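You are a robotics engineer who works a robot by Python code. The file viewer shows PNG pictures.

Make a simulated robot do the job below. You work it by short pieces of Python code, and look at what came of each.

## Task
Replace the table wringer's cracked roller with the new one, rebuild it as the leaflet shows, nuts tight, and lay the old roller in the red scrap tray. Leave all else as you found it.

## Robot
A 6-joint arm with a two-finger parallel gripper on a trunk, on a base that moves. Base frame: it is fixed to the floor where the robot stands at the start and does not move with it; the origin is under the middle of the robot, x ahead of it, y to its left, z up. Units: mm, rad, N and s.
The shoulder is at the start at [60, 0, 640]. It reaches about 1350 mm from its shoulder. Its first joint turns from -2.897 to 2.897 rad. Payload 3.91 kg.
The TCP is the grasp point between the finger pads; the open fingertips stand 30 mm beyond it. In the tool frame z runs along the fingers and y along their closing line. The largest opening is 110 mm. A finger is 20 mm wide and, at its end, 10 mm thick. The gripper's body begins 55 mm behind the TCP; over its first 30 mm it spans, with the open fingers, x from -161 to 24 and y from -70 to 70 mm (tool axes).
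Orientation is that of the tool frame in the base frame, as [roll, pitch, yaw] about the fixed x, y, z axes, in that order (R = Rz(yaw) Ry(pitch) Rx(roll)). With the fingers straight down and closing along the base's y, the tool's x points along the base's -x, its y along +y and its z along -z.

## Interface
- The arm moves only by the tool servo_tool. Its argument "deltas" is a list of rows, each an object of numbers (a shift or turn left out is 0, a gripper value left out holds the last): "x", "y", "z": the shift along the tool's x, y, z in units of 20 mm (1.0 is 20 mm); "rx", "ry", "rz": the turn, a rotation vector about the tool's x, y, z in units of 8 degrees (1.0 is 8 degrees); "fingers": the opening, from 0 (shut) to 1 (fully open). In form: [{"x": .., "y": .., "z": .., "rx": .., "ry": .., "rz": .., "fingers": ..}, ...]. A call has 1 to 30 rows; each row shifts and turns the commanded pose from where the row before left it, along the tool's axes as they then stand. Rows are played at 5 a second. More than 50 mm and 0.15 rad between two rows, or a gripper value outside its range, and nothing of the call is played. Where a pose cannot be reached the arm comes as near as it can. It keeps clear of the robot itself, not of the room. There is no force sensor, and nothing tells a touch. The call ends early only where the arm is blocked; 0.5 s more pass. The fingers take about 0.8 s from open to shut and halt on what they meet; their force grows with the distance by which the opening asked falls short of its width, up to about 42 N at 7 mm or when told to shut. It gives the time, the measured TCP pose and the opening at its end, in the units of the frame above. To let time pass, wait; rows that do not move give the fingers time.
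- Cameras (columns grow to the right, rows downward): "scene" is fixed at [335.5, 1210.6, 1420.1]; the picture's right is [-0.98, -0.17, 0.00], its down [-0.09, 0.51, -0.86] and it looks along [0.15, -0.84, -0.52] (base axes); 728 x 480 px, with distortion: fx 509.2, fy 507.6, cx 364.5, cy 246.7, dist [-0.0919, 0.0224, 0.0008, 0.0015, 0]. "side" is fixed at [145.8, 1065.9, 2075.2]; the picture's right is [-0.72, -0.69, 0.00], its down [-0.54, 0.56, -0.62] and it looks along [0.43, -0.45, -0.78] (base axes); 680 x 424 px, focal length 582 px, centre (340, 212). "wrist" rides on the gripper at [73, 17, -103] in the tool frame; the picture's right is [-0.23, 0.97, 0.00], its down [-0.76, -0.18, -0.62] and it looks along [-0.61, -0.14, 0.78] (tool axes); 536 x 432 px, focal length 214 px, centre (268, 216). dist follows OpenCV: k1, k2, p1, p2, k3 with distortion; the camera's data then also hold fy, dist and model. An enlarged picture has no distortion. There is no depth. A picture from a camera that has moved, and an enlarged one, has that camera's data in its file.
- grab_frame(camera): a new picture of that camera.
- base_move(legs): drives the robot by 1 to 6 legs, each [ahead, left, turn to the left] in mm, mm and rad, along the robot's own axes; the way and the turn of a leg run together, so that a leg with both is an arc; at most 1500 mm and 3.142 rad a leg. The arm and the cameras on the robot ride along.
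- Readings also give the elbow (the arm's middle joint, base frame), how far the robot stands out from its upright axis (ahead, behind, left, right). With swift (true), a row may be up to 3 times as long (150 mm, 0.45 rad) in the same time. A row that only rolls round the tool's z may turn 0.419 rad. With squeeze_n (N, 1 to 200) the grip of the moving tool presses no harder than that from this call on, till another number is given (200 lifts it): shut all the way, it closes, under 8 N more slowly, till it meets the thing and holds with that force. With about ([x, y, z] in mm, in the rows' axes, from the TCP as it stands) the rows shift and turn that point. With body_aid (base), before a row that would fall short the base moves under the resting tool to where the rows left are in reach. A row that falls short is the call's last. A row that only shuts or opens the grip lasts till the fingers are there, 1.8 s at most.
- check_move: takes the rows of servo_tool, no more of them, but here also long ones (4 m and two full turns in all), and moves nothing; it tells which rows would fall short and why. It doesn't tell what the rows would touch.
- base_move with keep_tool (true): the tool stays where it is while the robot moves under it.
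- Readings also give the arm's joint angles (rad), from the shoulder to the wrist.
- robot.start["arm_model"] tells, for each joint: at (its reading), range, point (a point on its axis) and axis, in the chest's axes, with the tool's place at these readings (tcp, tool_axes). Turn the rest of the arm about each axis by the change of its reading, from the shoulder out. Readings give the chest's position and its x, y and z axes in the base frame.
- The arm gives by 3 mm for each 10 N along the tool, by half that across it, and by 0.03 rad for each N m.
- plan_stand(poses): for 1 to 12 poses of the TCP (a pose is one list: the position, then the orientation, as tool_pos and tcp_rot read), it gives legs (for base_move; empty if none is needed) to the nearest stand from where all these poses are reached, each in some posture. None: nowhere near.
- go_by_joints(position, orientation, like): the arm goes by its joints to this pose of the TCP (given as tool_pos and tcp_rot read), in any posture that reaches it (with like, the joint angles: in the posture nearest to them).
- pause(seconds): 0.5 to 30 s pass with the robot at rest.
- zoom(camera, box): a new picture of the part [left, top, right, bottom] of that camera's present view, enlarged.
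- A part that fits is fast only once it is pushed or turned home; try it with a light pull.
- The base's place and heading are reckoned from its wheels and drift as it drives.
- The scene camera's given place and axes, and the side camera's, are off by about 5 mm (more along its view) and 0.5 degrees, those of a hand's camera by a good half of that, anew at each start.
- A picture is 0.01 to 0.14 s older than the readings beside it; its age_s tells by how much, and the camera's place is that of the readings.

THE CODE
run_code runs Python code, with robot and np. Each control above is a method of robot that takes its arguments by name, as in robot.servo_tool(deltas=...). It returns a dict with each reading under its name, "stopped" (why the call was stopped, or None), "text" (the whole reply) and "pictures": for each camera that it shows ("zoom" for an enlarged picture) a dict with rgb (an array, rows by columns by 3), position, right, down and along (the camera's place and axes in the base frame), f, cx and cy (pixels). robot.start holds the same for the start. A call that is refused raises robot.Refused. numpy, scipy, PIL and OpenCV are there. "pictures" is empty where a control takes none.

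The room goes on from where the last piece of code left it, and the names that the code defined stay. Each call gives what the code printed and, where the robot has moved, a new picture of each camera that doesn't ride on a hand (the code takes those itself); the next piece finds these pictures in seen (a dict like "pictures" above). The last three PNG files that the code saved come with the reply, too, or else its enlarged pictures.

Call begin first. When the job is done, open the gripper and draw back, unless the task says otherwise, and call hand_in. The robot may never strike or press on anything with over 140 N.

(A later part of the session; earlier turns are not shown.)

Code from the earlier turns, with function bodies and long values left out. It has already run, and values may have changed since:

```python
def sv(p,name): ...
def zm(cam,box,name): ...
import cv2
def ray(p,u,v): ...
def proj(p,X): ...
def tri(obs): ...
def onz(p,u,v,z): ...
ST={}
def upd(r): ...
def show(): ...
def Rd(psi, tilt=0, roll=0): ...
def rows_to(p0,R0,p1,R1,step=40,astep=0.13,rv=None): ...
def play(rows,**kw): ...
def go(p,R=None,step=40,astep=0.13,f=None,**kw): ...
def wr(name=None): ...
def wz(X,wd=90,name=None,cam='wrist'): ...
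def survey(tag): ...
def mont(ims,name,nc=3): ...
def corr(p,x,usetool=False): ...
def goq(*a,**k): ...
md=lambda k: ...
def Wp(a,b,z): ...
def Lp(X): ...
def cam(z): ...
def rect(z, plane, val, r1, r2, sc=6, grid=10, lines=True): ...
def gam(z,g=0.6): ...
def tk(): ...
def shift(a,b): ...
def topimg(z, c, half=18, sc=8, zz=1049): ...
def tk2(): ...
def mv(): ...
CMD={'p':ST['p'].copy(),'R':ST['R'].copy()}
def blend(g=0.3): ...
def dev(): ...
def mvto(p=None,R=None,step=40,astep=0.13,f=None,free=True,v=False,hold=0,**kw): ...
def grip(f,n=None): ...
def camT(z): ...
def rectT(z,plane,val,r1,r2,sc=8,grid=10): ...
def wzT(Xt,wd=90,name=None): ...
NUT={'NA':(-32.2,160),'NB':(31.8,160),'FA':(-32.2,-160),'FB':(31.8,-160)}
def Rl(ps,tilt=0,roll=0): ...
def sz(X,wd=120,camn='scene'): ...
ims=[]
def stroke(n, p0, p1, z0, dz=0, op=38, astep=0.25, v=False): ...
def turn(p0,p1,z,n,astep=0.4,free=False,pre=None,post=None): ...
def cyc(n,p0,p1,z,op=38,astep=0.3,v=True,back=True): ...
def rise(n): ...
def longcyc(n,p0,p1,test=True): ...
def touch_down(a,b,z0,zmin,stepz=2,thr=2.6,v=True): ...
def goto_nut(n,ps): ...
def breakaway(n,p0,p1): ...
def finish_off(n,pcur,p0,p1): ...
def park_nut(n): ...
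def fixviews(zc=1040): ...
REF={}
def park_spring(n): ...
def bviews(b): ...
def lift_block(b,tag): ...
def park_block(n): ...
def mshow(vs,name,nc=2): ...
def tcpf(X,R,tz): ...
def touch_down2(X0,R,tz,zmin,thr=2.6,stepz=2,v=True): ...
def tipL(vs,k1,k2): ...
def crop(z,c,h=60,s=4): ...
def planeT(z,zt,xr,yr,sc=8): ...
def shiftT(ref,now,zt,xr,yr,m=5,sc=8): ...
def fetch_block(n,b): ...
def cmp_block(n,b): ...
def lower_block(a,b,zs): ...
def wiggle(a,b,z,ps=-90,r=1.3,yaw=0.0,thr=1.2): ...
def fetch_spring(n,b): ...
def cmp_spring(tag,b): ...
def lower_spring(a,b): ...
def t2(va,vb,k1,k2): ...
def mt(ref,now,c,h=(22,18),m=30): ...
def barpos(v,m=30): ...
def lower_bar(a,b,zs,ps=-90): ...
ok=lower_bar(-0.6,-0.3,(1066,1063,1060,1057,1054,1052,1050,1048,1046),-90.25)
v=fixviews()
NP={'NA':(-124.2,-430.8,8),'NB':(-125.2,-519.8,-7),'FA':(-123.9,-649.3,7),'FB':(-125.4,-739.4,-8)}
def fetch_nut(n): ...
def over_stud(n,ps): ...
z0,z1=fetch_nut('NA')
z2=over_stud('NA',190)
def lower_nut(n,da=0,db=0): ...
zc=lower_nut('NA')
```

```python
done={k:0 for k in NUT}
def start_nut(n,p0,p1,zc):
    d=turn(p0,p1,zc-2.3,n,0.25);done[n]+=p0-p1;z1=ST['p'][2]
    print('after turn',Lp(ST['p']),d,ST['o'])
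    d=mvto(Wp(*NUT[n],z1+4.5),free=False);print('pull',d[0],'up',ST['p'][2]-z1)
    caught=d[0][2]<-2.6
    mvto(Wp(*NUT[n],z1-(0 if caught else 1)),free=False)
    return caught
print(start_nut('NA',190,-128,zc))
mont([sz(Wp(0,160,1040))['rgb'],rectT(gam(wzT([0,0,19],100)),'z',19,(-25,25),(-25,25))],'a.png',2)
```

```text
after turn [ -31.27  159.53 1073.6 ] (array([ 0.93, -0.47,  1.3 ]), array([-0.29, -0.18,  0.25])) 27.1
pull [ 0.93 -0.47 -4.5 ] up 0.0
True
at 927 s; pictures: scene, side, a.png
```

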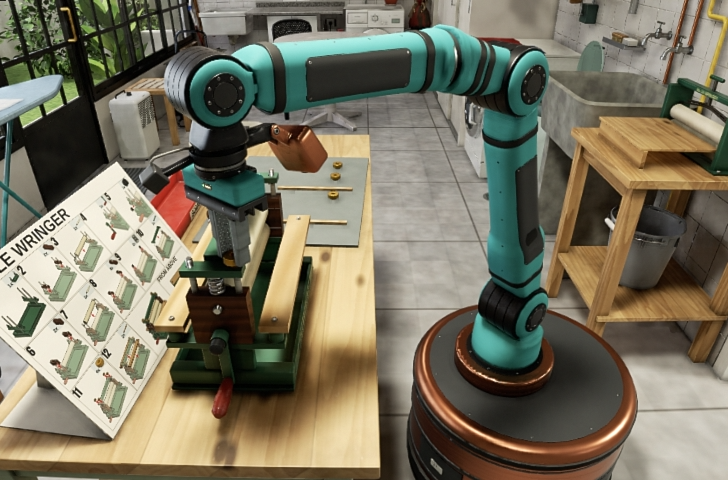

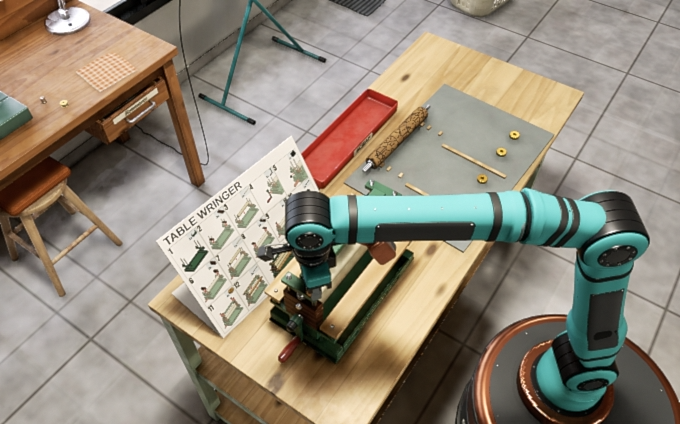

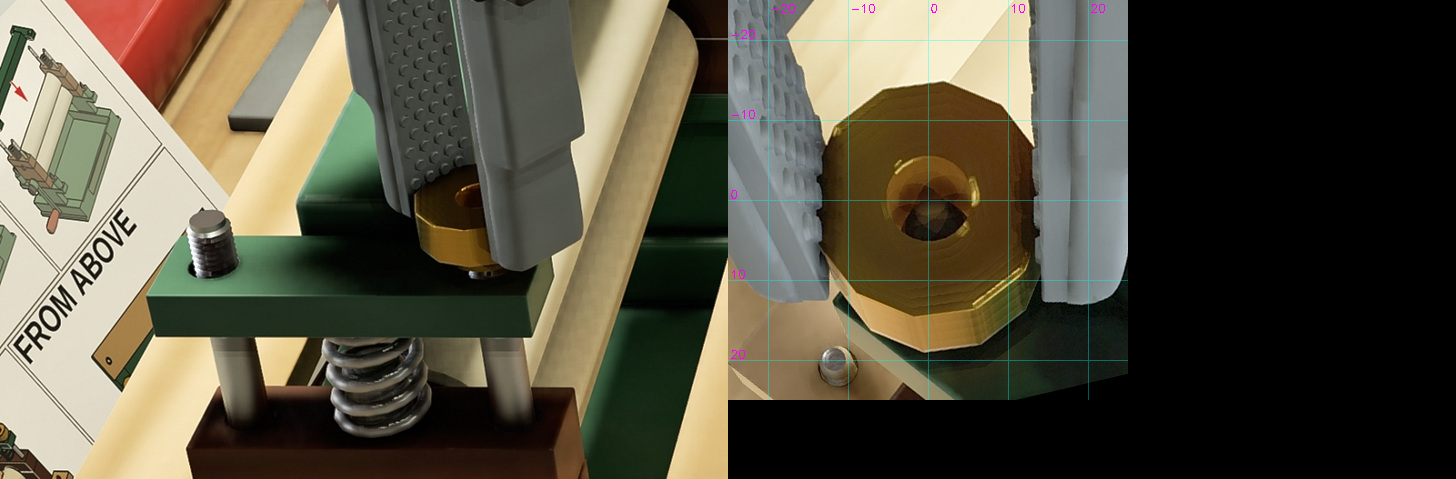

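```python
RANGE={'NA':(3,-87),'NB':(87,-3),'FA':(87,-3),'FB':(3,-87)}
def run_down(n,pcur,pl0,pl1,upto=1260):
    turn(pcur,pl0,1074,n,0.41,free=True,pre=[{'fingers':38/110}])
    d=turn(pl0,pl1,1074,n,0.35,pre=[{'fingers':0}]);done[n]+=pl0-pl1;print(n,done[n],ST['o'],d)
    p0,p1=RANGE[n]
    turn(pl1,p0,1074,n,0.41,free=True,pre=[{'fingers':38/110}])
    mvto(Wp(*NUT[n],1067),step=5)
    while done[n]+90<=upto:
        z=1064.5+max(0,(1550-done[n]))/240*0.8
        d=turn(p0,p1,z,n,0.3,pre=[{'fingers':0}]);done[n]+=90;print(n,done[n],ST['o'],d)
        turn(p1,p0,z,n,0.41,free=True,pre=[{'fingers':38/110}])
        if abs(d[1][2])>1.2: break
    mvto(Wp(*NUT[n],1120),step=20)
run_down('NA',-128,172,-128)
mont([sz(Wp(0,160,1035))['rgb'],ims[0]],'a.png',2)
```

```text
NA 618 28.6 (array([ 0.13, -1.05, -0.6 ]), array([-0.28,  0.11, -0.44]))
NA 708 28.6 (array([ 0.04,  1.5 , -2.91]), array([ 0.11,  0.1 , -0.13]))
NA 798 28.5 (array([-0.18, -0.49,  0.19]), array([-0.06, -0.04, -0.24]))
NA 888 28.7 (array([-0.73, -0.1 , -0.11]), array([-0.05, -0.09,  0.1 ]))
NA 978 28.7 (array([-0.75,  0.41, -0.11]), array([-0.12,  0.03, -0.07]))
NA 1068 28.6 (array([ 0.27,  1.06, -0.61]), array([ 0.12, -0.2 , -0.24]))
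NA 1158 28.7 (array([-0.34,  0.45,  0.39]), array([ 0.07, -0.26, -0.24]))
NA 1248 28.8 (array([ 0.46, -0.29,  0.09]), array([ 0.07, -0.2 , -0.19]))
at 969 s; pictures: scene, side, a.png
```

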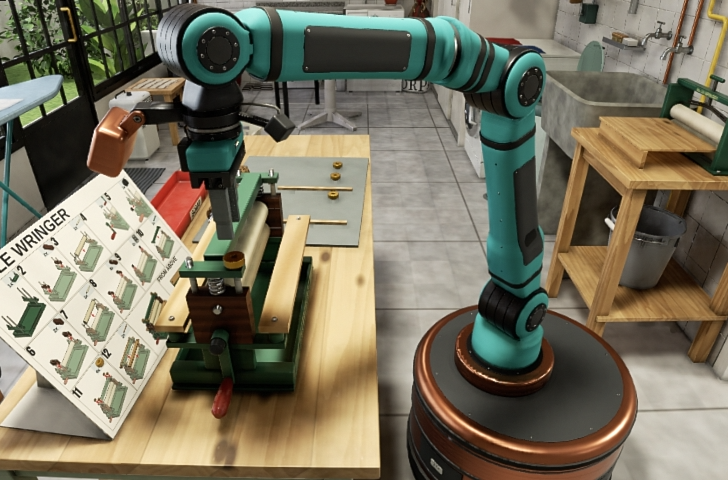

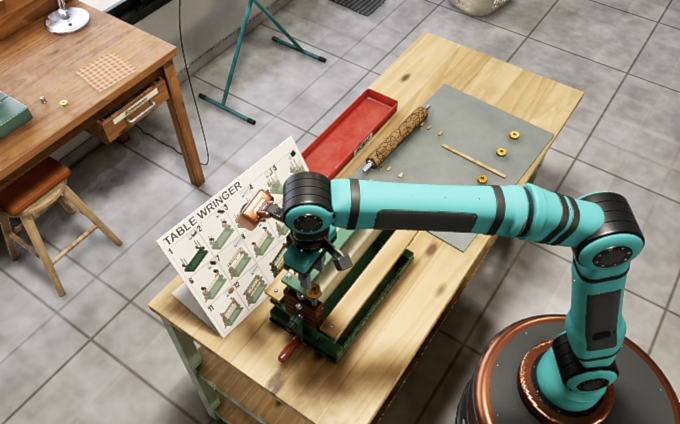

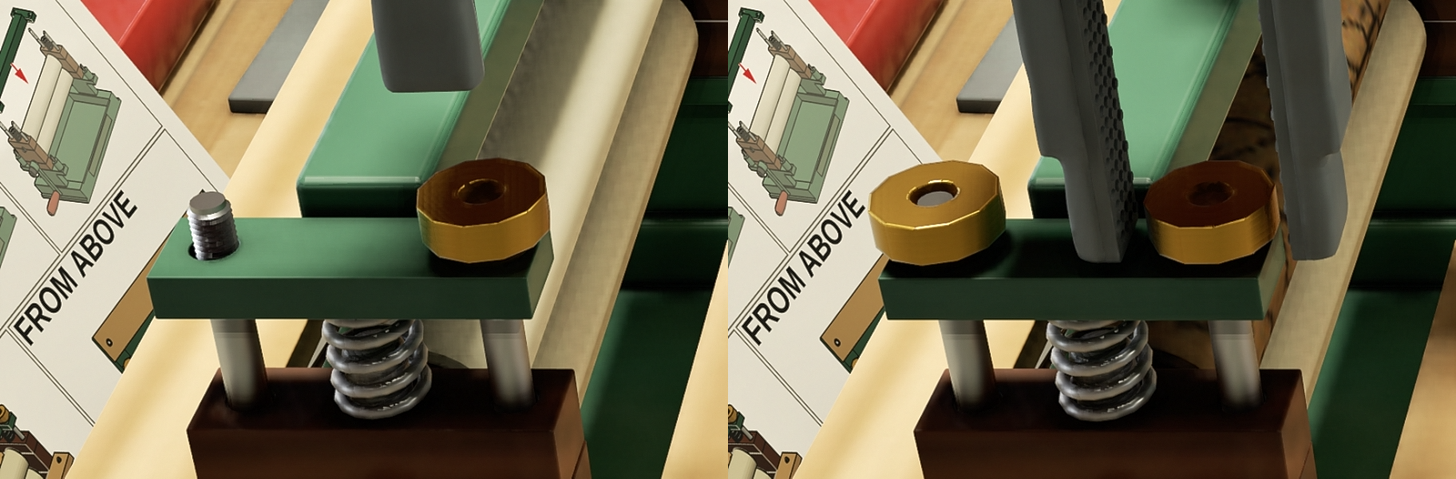

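```python
def chk(z0,z1,z2): mont([rectT(gam(z0),'z',19,(-25,25),(-25,25)),rectT(gam(z1),'z',19,(-25,25),(-25,25)),rectT(gam(z2),'z',CMD['p'][2]-1048,(-25,25),(-25,25))],'a.png',3)
z0,z1=fetch_nut('NB');z2=over_stud('NB',190);chk(z0,z1,z2)
```

```text
L [-125.82 -518.99  845.  ] dev [-0.62  0.81  0.  ] [-0.01 -0.08  0.  ] open 39.6
28.7 (array([1.01, 0.13, 0.8 ]), array([0.01, 0.06, 0.  ]))
L [  30.66  159.09 1112.2 ] dev [-1.14 -0.91  0.2 ] [-0.07 -0.06 -0.23] open 28.7
L [  31.61  158.03 1112.1 ] dev [-0.19 -1.97  0.1 ] [-0.05 -0.04 -0.16] open 28.7
at 988 s; pictures: scene, side, a.png
```

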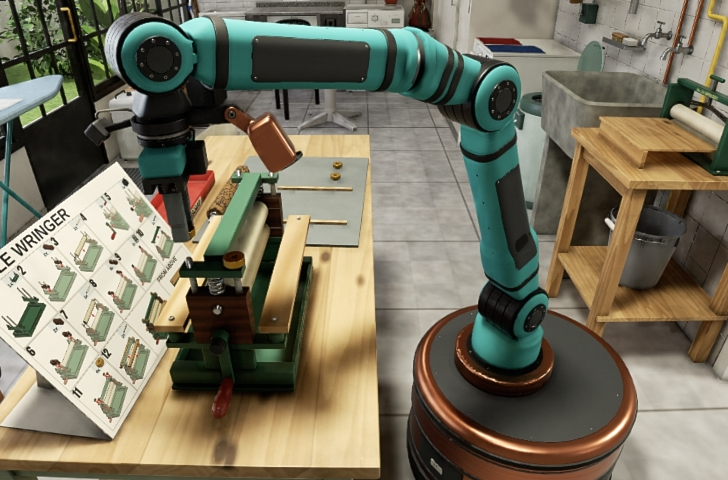

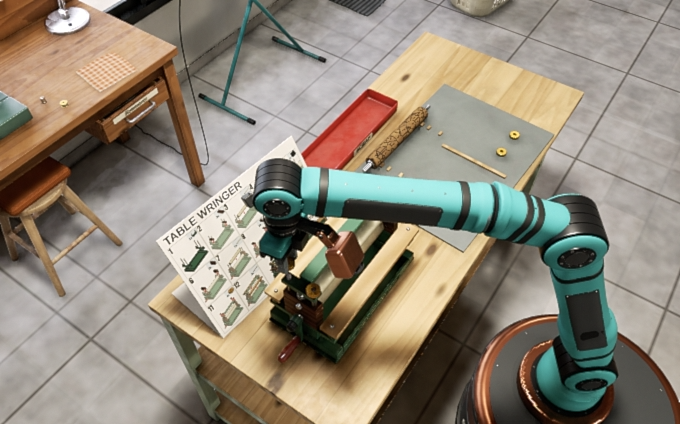

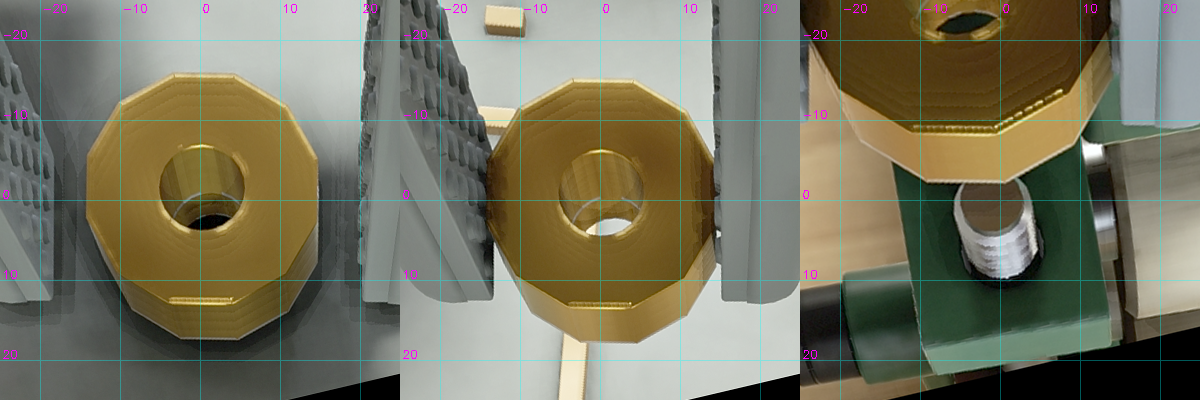

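```python
zc=lower_nut('NB',1.0,0.3);print(zc)
if zc<1077:
    c=start_nut('NB',190,-128,zc);print(c)
mont([sz(Wp(0,160,1040))['rgb'],rectT(gam(wzT([0,0,19],100)),'z',19,(-25,25),(-25,25))],'a.png',2)
```

```text
L [  33.73  161.73 1088.  ] dev [0.93 1.43 1.  ] [-0.02 -0.02 -0.08] open 28.7
L [  32.17  160.26 1086.3 ] dev [-0.63 -0.04  2.3 ] [-0.02 -0.01 -0.05] open 28.7
L [  31.99  160.4  1082.9 ] dev [-0.81  0.1   0.9 ] [-0.02 -0.01 -0.05] open 28.7
L [  32.65  160.09 1079.7 ] dev [-0.15 -0.21 -0.3 ] [ 0.11  0.01 -0.05] open 28.7
L [  32.8   160.37 1079.6 ] dev [-0.    0.07  1.6 ] [ 0.11  0.01 -0.05] open 28.7
L [  33.29  159.68 1076.7 ] dev [ 0.49 -0.62  0.7 ] [ 0.11  0.01 -0.05] open 28.7
L [  32.73  160.58 1074.7 ] dev [-0.07  0.28  0.7 ] [-0.02 -0.01 -0.05] open 28.8
L [  32.71  160.48 1074.7 ] dev [-0.09  0.18  2.7 ] [ 0.11  0.01 -0.05] open 28.7
1074.7
after turn [  32.19  160.97 1073.8 ] (array([0.39, 0.97, 1.4 ]), array([ 0.36, -0.47, -0.15])) 28.7
pull [ 0.4   1.07 -4.5 ] up 0.0
True
at 1000 s; pictures: scene, side, a.png
```

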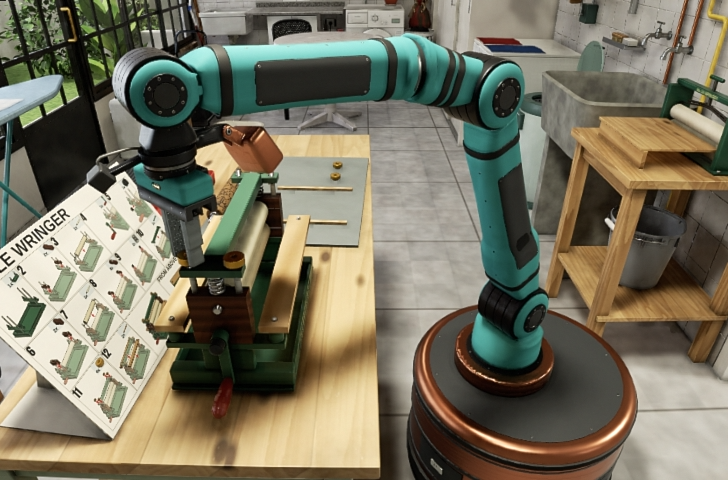

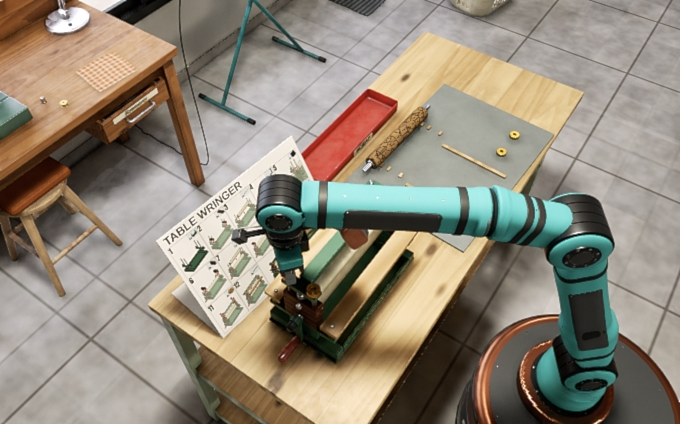

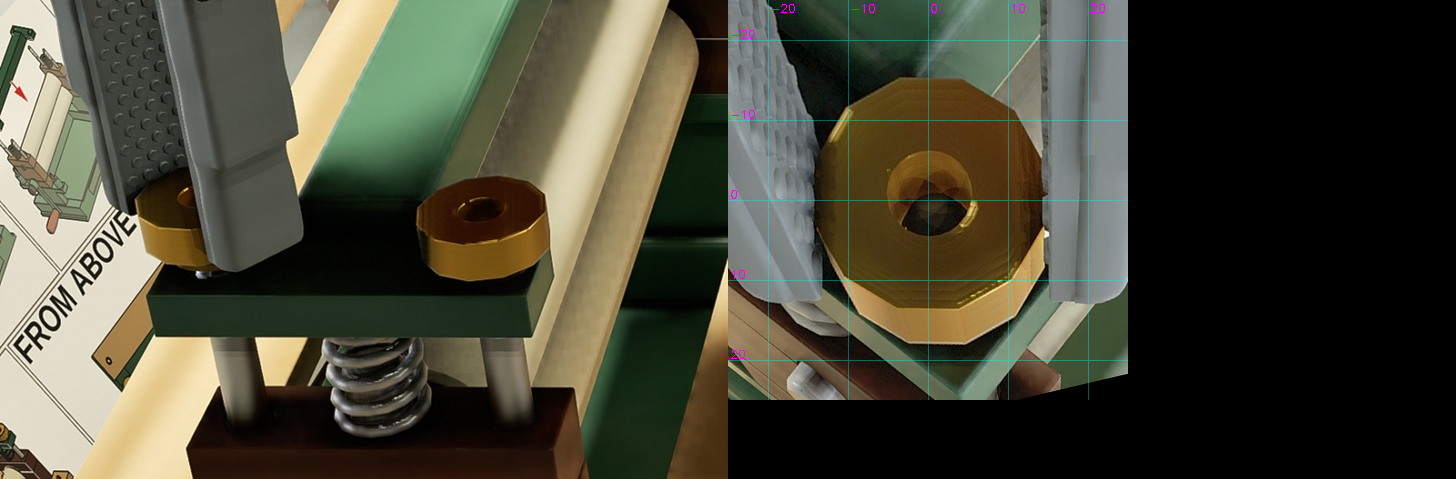

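```python
run_down('NB',-128,172,-128)
s=sz(Wp(0,160,1035));sv(s,'b.png')
z0,z1=fetch_nut('FA');z2=over_stud('FA',170);chk(z0,z1,z2)
```

```text
NB 618 26.8 (array([ 0.55,  0.13, -0.9 ]), array([ 0.16, -0.17, -0.1 ]))
NB 708 28.0 (array([-0.44,  0.9 , -1.81]), array([ 0.03, -0.06,  0.05]))
NB 798 26.9 (array([-0.13, -0.97, -0.01]), array([ 0.43, -0.14,  0.16]))
NB 888 26.7 (array([-0.38, -0.02,  0.59]), array([ 0.2 , -0.07, -0.47]))
NB 978 26.8 (array([-0.48, -0.  ,  1.09]), array([ 0.21,  0.05, -0.41]))
NB 1068 27.1 (array([ 1.14,  0.65, -0.31]), array([ 0.02, -0.12, -0.24]))
NB 1158 26.9 (array([ 0.77,  0.81, -1.41]), array([ 0.04,  0.11, -0.41]))
NB 1248 27.2 (array([-0.47,  0.1 , -1.41]), array([0.22, 0.33, 0.11]))
L [-124.82 -648.73  846.2 ] dev [-0.92  0.57  1.2 ] [-0.05  0.08 -0.06] open 40.0
28.7 (array([ 0.13, -0.44, -1.66]), array([ 0.08,  0.07, -0.05]))
L [ -32.82 -161.78 1110.9 ] dev [-0.62 -1.78 -1.1 ] [-0.01 -0.22 -0.16] open 28.7
L [ -31.95 -159.49 1111.  ] dev [ 0.25  0.51 -1.  ] [-0.07 -0.14 -0.11] open 28.7
at 1062 s; pictures: scene, side, b.png, a.png
```

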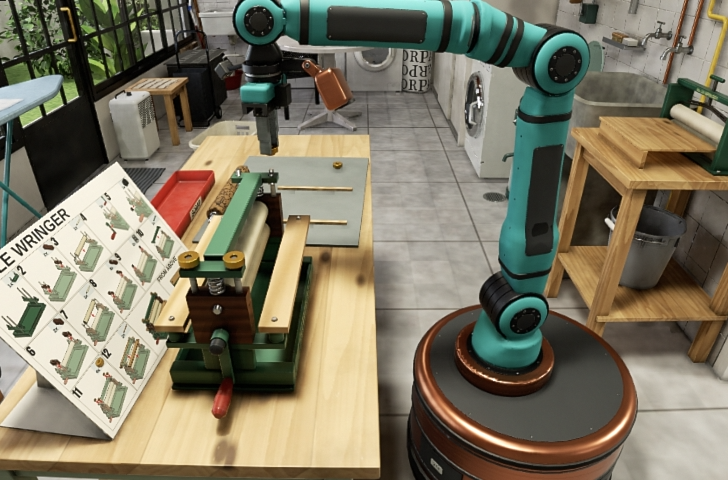

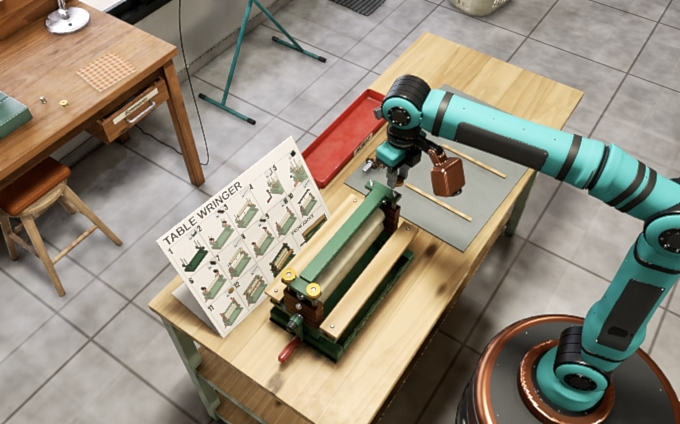

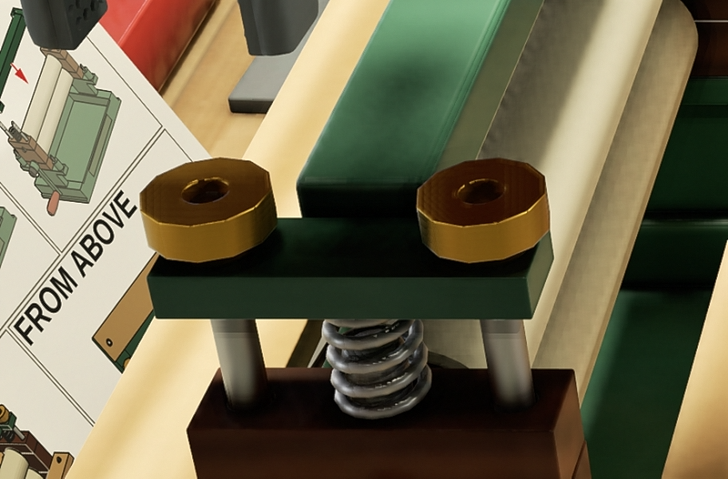

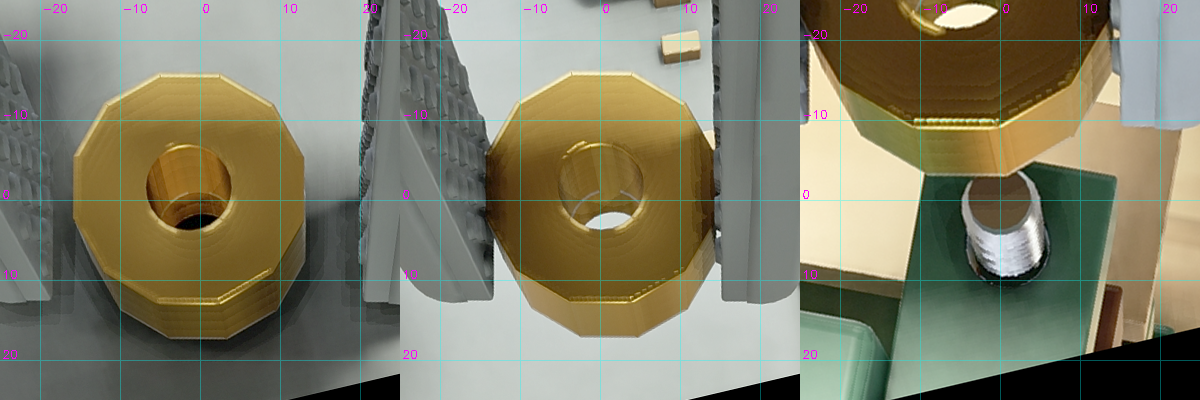

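```python
zc=lower_nut('FA',1.5,-0.3);print(zc)
if zc<1077:
    c=start_nut('FA',170,-148,zc);print(c)
mont([sz(Wp(0,-160,1040))['rgb'],rectT(gam(wzT([0,0,19],100)),'z',19,(-25,25),(-25,25))],'a.png',2)
```

```text
L [ -32.36 -158.92 1086.6 ] dev [-1.66  1.38 -0.4 ] [-0.05 -0.15 -0.05] open 28.7
L [ -29.82 -160.75 1083.9 ] dev [ 0.88 -0.45 -0.1 ] [ 0.1  -0.07  0.02] open 28.7
L [ -31.37 -159.69 1083.8 ] dev [-0.67  0.61  1.8 ] [ 0.1  -0.07  0.02] open 28.7
L [ -31.09 -160.44 1079.7 ] dev [-0.39 -0.14 -0.3 ] [ 0.03 -0.12 -0.04] open 28.7
L [ -30.84 -160.18 1077.8 ] dev [-0.14  0.12 -0.2 ] [ 0.05 -0.    0.08] open 28.7
L [ -31.22 -160.01 1076.8 ] dev [-0.52  0.29  0.8 ] [-0.07  0.02  0.08] open 28.7
L [ -30.61 -160.62 1074.6 ] dev [ 0.09 -0.32  0.6 ] [ 0.05 -0.    0.08] open 28.8
L [ -30.61 -160.62 1074.6 ] dev [ 0.09 -0.32  2.6 ] [-0.07  0.02  0.08] open 28.7
1074.6
after turn [ -30.47 -158.52 1073.9 ] (array([1.73, 1.48, 1.6 ]), array([-0.13, -0.29,  0.08])) 28.7
pull [ 1.94  1.55 -4.4 ] up 0.09999999999990905
True
at 1074 s; pictures: scene, side, a.png
```

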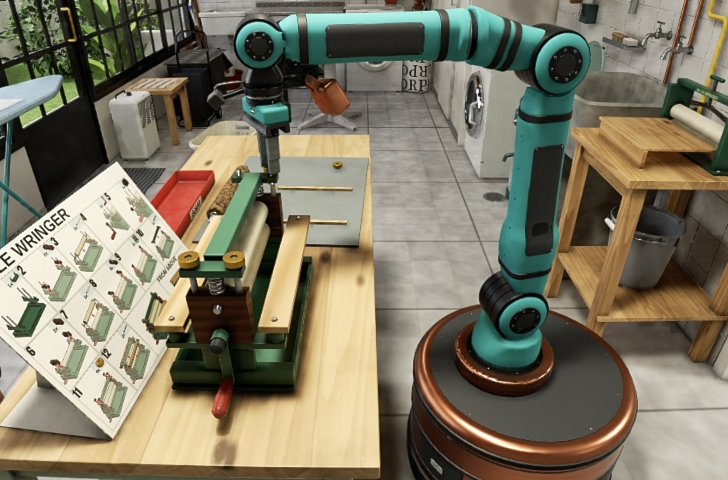

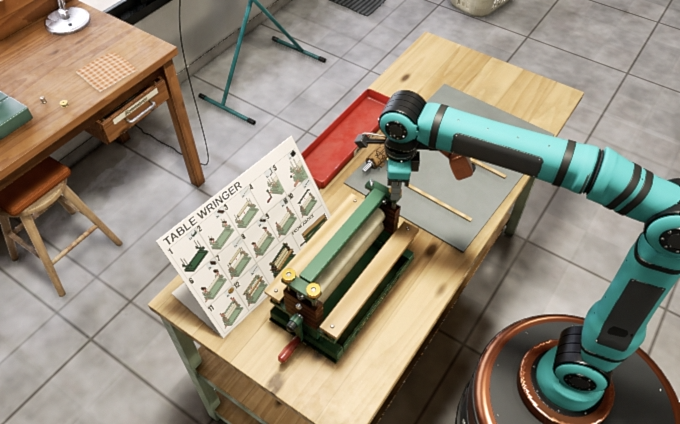

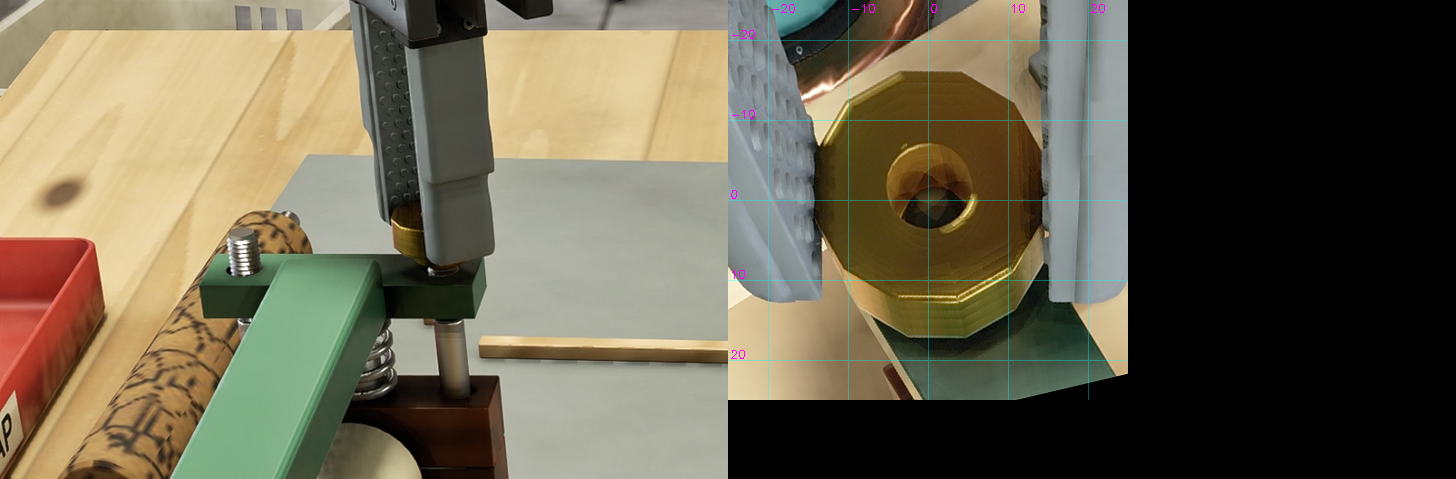

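```python
run_down('FA',-148,152,-148)
s=sz(Wp(0,-160,1035));sv(s,'b.png')
z0,z1=fetch_nut('FB');z2=over_stud('FB',170);chk(z0,z1,z2)
```

```text
FA 618 26.8 (array([ 0.78,  0.02, -1.7 ]), array([-0.33, -0.07, -0.09]))
FA 708 27.0 (array([ 0.02,  0.34, -0.01]), array([-0.03,  0.  , -0.12]))
FA 798 26.8 (array([-0.24,  0.59,  0.99]), array([0.16, 0.16, 0.05]))
FA 888 27.0 (array([ 1.23, -0.97,  0.49]), array([0.11, 0.28, 0.05]))
FA 978 26.9 (array([-0.35, -0.1 ,  0.79]), array([-0.16, -0.16, -0.07]))
FA 1068 26.9 (array([-0.29,  1.51,  0.29]), array([ 0.34,  0.33, -0.24]))
FA 1158 26.9 (array([-0.57,  1.05, -0.61]), array([-0.02,  0.23, -0.47]))
FA 1248 26.9 (array([-0.18, -0.94,  0.29]), array([0.09, 0.05, 0.16]))
L [-124.29 -740.2   845.1 ] dev [ 1.11 -0.8   0.1 ] [ 0.03 -0.05  0.04] open 39.9
26.9 (array([ 0.23,  1.66, -0.03]), array([ 0.08, -0.05,  0.03]))
L [  33.94 -158.65 1112.  ] dev [2.14 1.35 0.  ] [-0.33  0.03 -0.14] open 26.9
L [  32.5  -159.43 1112.9 ] dev [0.7  0.57 0.9 ] [-0.12 -0.    0.13] open 26.9
at 1136 s; pictures: scene, side, b.png, a.png
```

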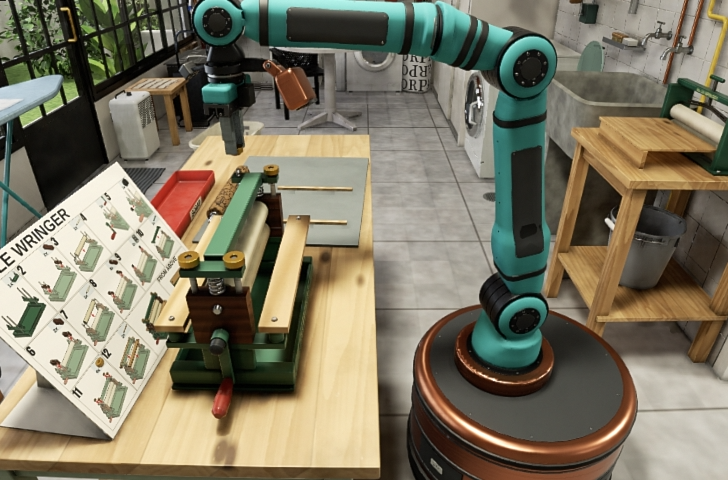

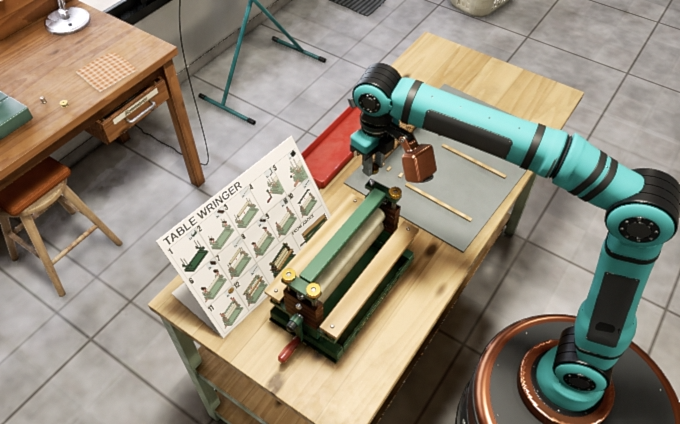

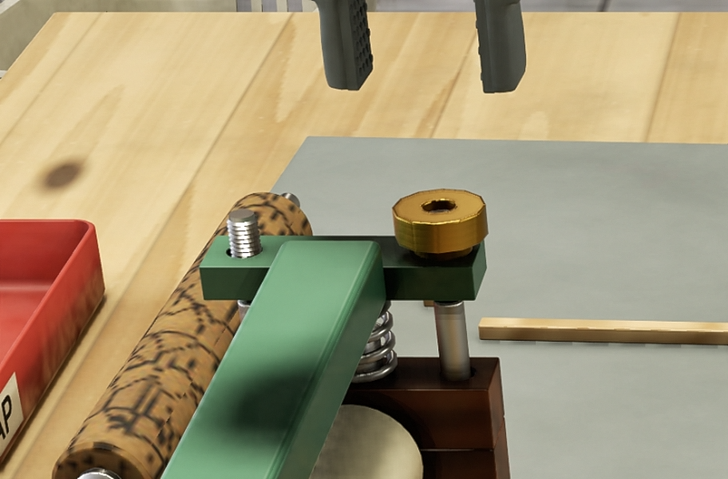

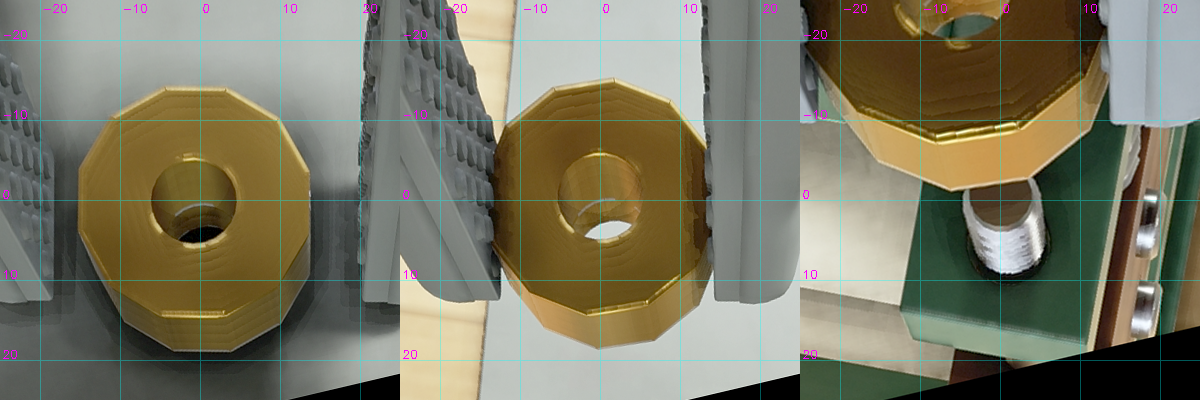

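```python
zc=lower_nut('FB',0.2,0);print(zc)
if zc<1077:
    c=start_nut('FB',170,-148,zc);print(c)
    if c: run_down('FB',-148,152,-148)
mont([sz(Wp(0,-160,1035))['rgb'],sz(Wp(0,160,1035))['rgb']],'a.png',2)
```

```text
L [  32.24 -160.4  1085.5 ] dev [ 0.24 -0.4  -1.5 ] [-0.07 -0.08  0.06] open 26.9
L [  31.81 -159.31 1083.8 ] dev [-0.19  0.69 -0.2 ] [-0.03  0.06  0.04] open 26.9
L [  32.75 -160.38 1082.9 ] dev [ 0.75 -0.38  0.9 ] [-0.03  0.06  0.04] open 26.9
L [  32.25 -159.69 1079.4 ] dev [ 0.25  0.31 -0.6 ] [-0.03  0.06  0.04] open 26.9
L [  32.91 -159.39 1078.2 ] dev [0.91 0.61 0.2 ] [-0.03  0.06  0.04] open 26.9
L [  32.43 -159.82 1075.6 ] dev [ 0.43  0.18 -0.4 ] [ 0.01 -0.07  0.04] open 27.0
L [  32.43 -159.82 1075.6 ] dev [0.43 0.18 1.6 ] [-0.05 -0.06  0.04] open 26.9
L [  32.43 -159.82 1075.6 ] dev [0.43 0.18 3.6 ] [ 0.01 -0.07  0.04] open 26.9
1075.6
after turn [  31.55 -159.68 1073.9 ] (array([-0.25,  0.32,  0.6 ]), array([-0.04, -0.22, -0.38])) 26.9
pull [-0.14  0.41 -4.4 ] up 0.09999999999990905
True
FB 618 28.5 (array([-0.01,  0.59, -0.6 ]), array([ 0.03,  0.02, -0.26]))
FB 708 26.6 (array([ 1.22, -1.23, -1.01]), array([ 0.18, -0.08, -0.42]))
FB 798 26.7 (array([ 1.13, -1.12, -0.61]), array([ 0.18, -0.14, -0.13]))
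FB 888 26.9 (array([ 0.23, -0.46, -0.01]), array([-0.  ,  0.03, -0.42]))
FB 978 26.9 (array([ 1.28, -0.23, -0.21]), array([ 0.24, -0.25, -0.13]))
FB 1068 27.1 (array([-0.06,  1.51,  0.09]), array([ 0.23, -0.02, -0.13]))
FB 1158 27.0 (array([-0.53,  0.47,  0.39]), array([ 0.02, -0.32, -0.01]))
FB 1248 26.7 (array([ 0.13,  0.16, -1.91]), array([ 0.  , -0.09, -0.36]))
at 1190 s; pictures: scene, side, a.png
```

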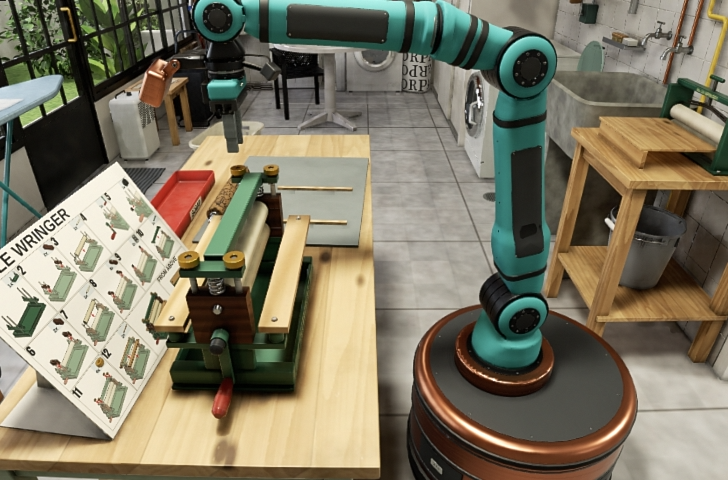

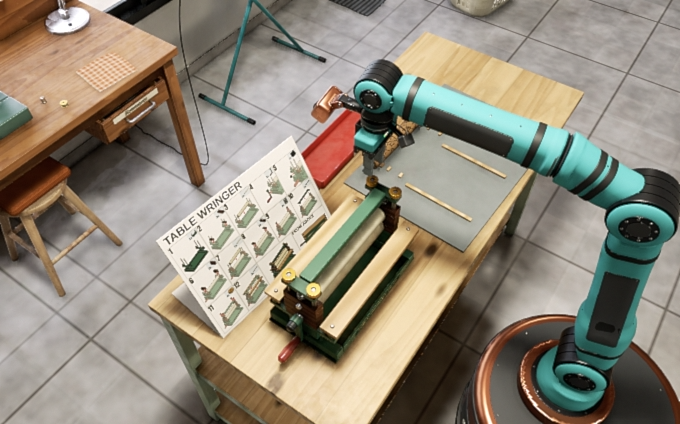

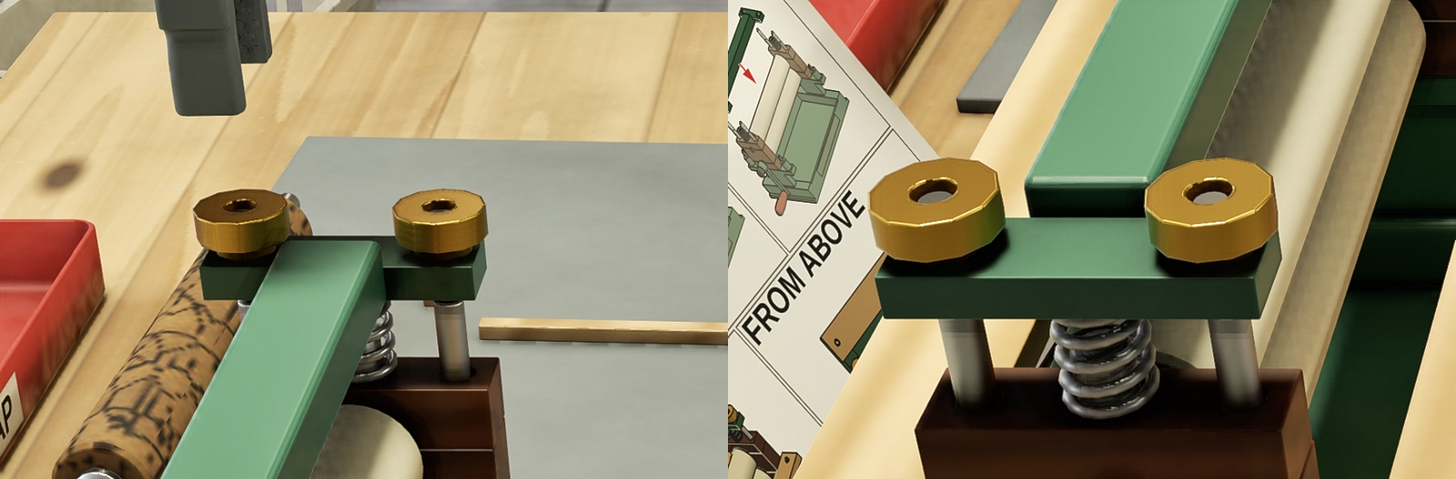

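```python
def phase(z=None,zt=15):
    z=z or wzT([0,0,15],100)
    sc=8;g=cv2.GaussianBlur(planeT(z,zt,(-22,22),(-22,22),sc).astype(np.float32),(0,0),1.5)
    gx=cv2.Sobel(g,cv2.CV_32F,1,0);gy=cv2.Sobel(g,cv2.CV_32F,0,1)
    Y,X=np.meshgrid(np.arange(-22,22,1/sc),np.arange(-22,22,1/sc));r=np.hypot(X,Y)
    m=(r>11.5)&(r<20.5)&(np.abs(Y)<11.5)&((X>0)|(r<17))
    s=(np.hypot(gx,gy)**2*np.exp(12j*np.arctan2(gy,gx)))[m].sum()/ (np.hypot(gx,gy)**2)[m].sum()
    return round(float(np.degrees(np.angle(s))/12),1),round(float(abs(s)),2)
def tighten(n,maxstrokes=4,lim=1.3,stepd=10):
    p0,p1=RANGE[n]
    mvto(Wp(*NUT[n],1100),Rl(p0),f=38,step=40)
    mvto(Wp(*NUT[n],1080),step=15);mvto(Wp(*NUT[n],1063.5),step=8);mvto(Wp(*NUT[n],1063.5),v=True)
    for s in range(maxstrokes):
        grip(0,200);ps=p0;print('grip',ST['o'],phase())
        while ps>p1:
            d=turn(ps,ps-stepd,1063.3,n,0.1);ps-=stepd;done[n]+=stepd
            print(n,done[n],'ps',ps,'yawdev %.2f'%d[1][2],'open',ST['o'],phase())
            if d[1][2]>lim: return ps
        turn(p1,p0,1063.5,n,0.41,free=True,pre=[{'fingers':38/110}])
    return None
ps=tighten('FB',3,lim=0.9);print(ps)
mont([sz(Wp(0,-160,1035))['rgb'],rectT(gam(wzT([0,0,15],100)),'z',15,(-25,25),(-25,25))],'a.png',2)
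```

```text
L [  32.01 -159.35 1064.1 ] dev [0.21 0.65 0.6 ] [ 0.09  0.02 -0.15] open 37.9
grip 27.1 (-6.2, 0.55)
FB 1258 ps -7 yawdev 0.15 open 27.1 (-4.7, 0.07)
FB 1268 ps -17 yawdev 0.40 open 27.1 (-7.8, 0.56)
FB 1278 ps -27 yawdev 0.20 open 27.1 (-6.4, 0.6)
FB 1288 ps -37 yawdev 0.29 open 27.1 (-7.0, 0.55)
FB 1298 ps -47 yawdev 0.44 open 27.1 (-7.5, 0.68)
FB 1308 ps -57 yawdev 0.24 open 27.1 (-6.7, 0.7)
FB 1318 ps -67 yawdev 0.27 open 27.1 (-7.1, 0.6)
FB 1328 ps -77 yawdev 0.07 open 27.1 (-7.7, 0.73)
FB 1338 ps -87 yawdev 0.39 open 27.1 (-7.2, 0.74)
grip 26.9 (-6.0, 0.53)
FB 1348 ps -7 yawdev 0.32 open 26.9 (-2.7, 0.04)
FB 1358 ps -17 yawdev 0.40 open 26.9 (-8.2, 0.56)
FB 1368 ps -27 yawdev 0.09 open 26.9 (-6.7, 0.61)
FB 1378 ps -37 yawdev 0.18 open 26.9 (-7.3, 0.55)
FB 1388 ps -47 yawdev 0.26 open 26.9 (-7.9, 0.72)
FB 1398 ps -57 yawdev 0.24 open 26.9 (-6.8, 0.71)
FB 1408 ps -67 yawdev 0.33 open 26.9 (-7.2, 0.58)
FB 1418 ps -77 yawdev 0.13 open 26.9 (-7.9, 0.71)
FB 1428 ps -87 yawdev 0.33 open 26.9 (-7.2, 0.73)
grip 27.0 (-5.9, 0.53)
FB 1438 ps -7 yawdev 0.21 open 27.0 (-3.2, 0.05)
FB 1448 ps -17 yawdev 0.34 open 27.0 (-7.8, 0.54)
FB 1458 ps -27 yawdev 0.32 open 27.0 (-6.7, 0.64)
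FB 1468 ps -37 yawdev 0.29 open 27.0 (-7.0, 0.55)
FB 1478 ps -47 yawdev 0.49 open 27.0 (-7.8, 0.69)
FB 1488 ps -57 yawdev 0.64 open 27.0 (-6.9, 0.69)
FB 1498 ps -67 yawdev 0.44 open 27.0 (-7.2, 0.6)
FB 1508 ps -77 yawdev 0.36 open 27.0 (-7.7, 0.69)
FB 1518 ps -87 yawdev 0.67 open 27.0 (-7.1, 0.72)
None
at 1224 s; pictures: scene, side, a.png
```

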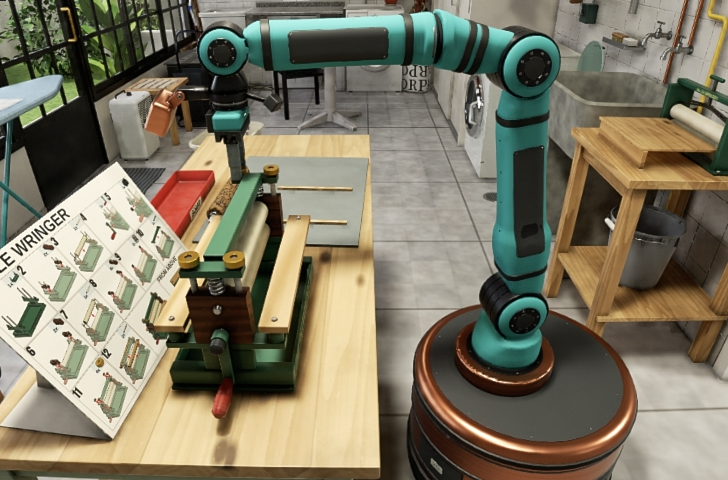

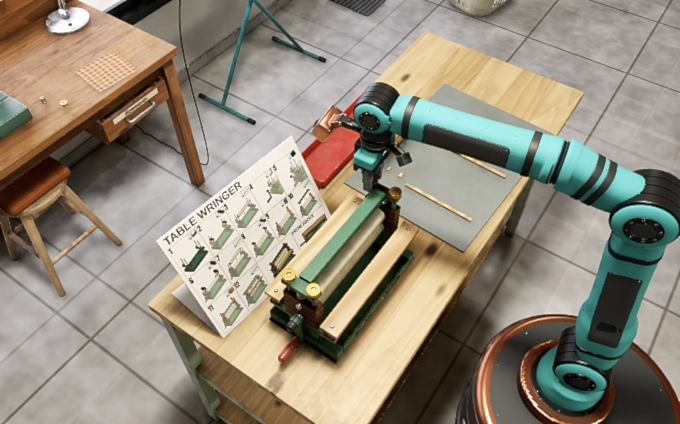

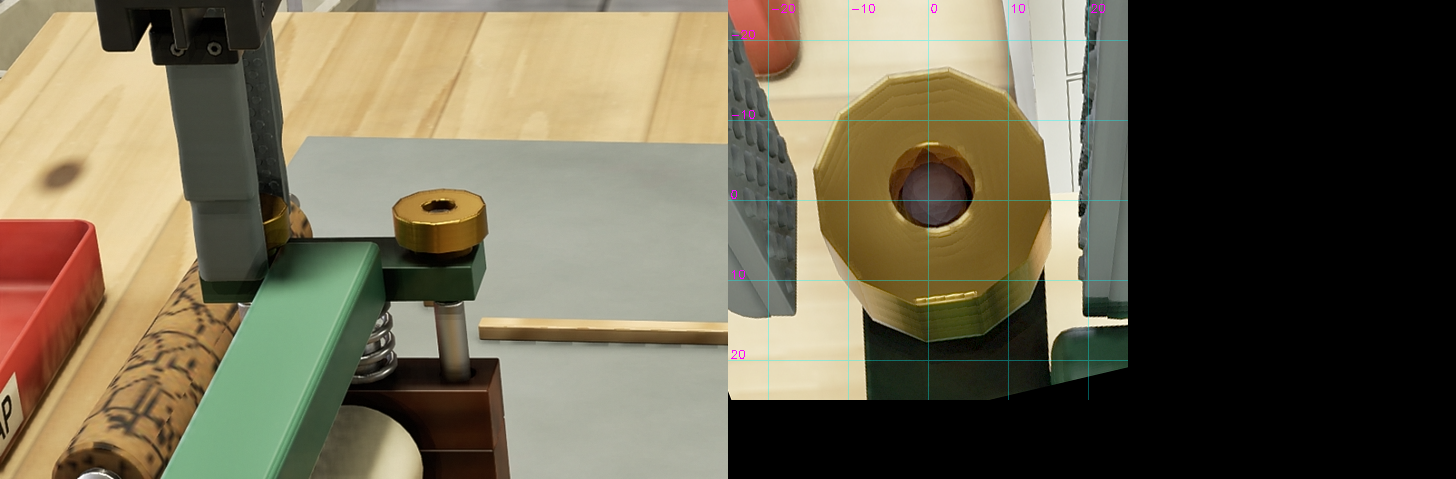

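```python
def tighten(n,maxstrokes=4,lim=1.3,stepd=15,fast=0):
    p0,p1=RANGE[n]
    mvto(Wp(*NUT[n],1100),Rl(p0),f=38,step=40)
    mvto(Wp(*NUT[n],1080),step=15);mvto(Wp(*NUT[n],1063.5),step=8);mvto(Wp(*NUT[n],1063.5))
    for s in range(maxstrokes):
        grip(0,200);ps=p0;log=[];ph=[phase()]
        sd=45 if s<fast else stepd
        while ps>p1:
            d=turn(ps,ps-sd,1063.3,n,0.15);ps-=sd;done[n]+=sd
            log.append((round(float(d[1][2]),2),ST['o']));ph.append(phase())
            if d[1][2]>lim: break
        print(n,done[n],log,'\n    ',ph)
        if log[-1][0]>lim: return ps
        turn(p1,p0,1063.5,n,0.41,free=True,pre=[{'fingers':38/110}])
    return None
def leave(n):
    if ST['o']<35: grip(38)
    mvto(Wp(*NUT[n],1105),step=15)
leave('FB')
ps=tighten('NA',3,lim=0.95,fast=1);print(ps)
mont([sz(Wp(0,160,1035))['rgb'],rectT(gam(wzT([0,0,15],100)),'z',15,(-25,25),(-25,25))],'a.png',2)
```

```text
NA 1338 [(0.02, 28.4), (0.33, 28.4)] 
     [(8.1, 0.44), (9.7, 0.71), (7.6, 0.51)]
NA 1428 [(0.5, 28.8), (0.26, 28.8), (0.19, 28.8), (0.24, 28.8), (0.46, 28.8), (0.33, 28.9)] 
     [(8.7, 0.57), (9.0, 0.7), (8.7, 0.72), (9.3, 0.76), (8.3, 0.66), (8.9, 0.76), (8.1, 0.59)]
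NA 1473 [(0.62, 28.6), (0.15, 28.3), (1.4, 27.3)] 
     [(9.1, 0.57), (11.2, 0.71), (-3.3, 0.69), (10.5, 0.75)]
-42
at 1246 s; pictures: scene, side, a.png
```

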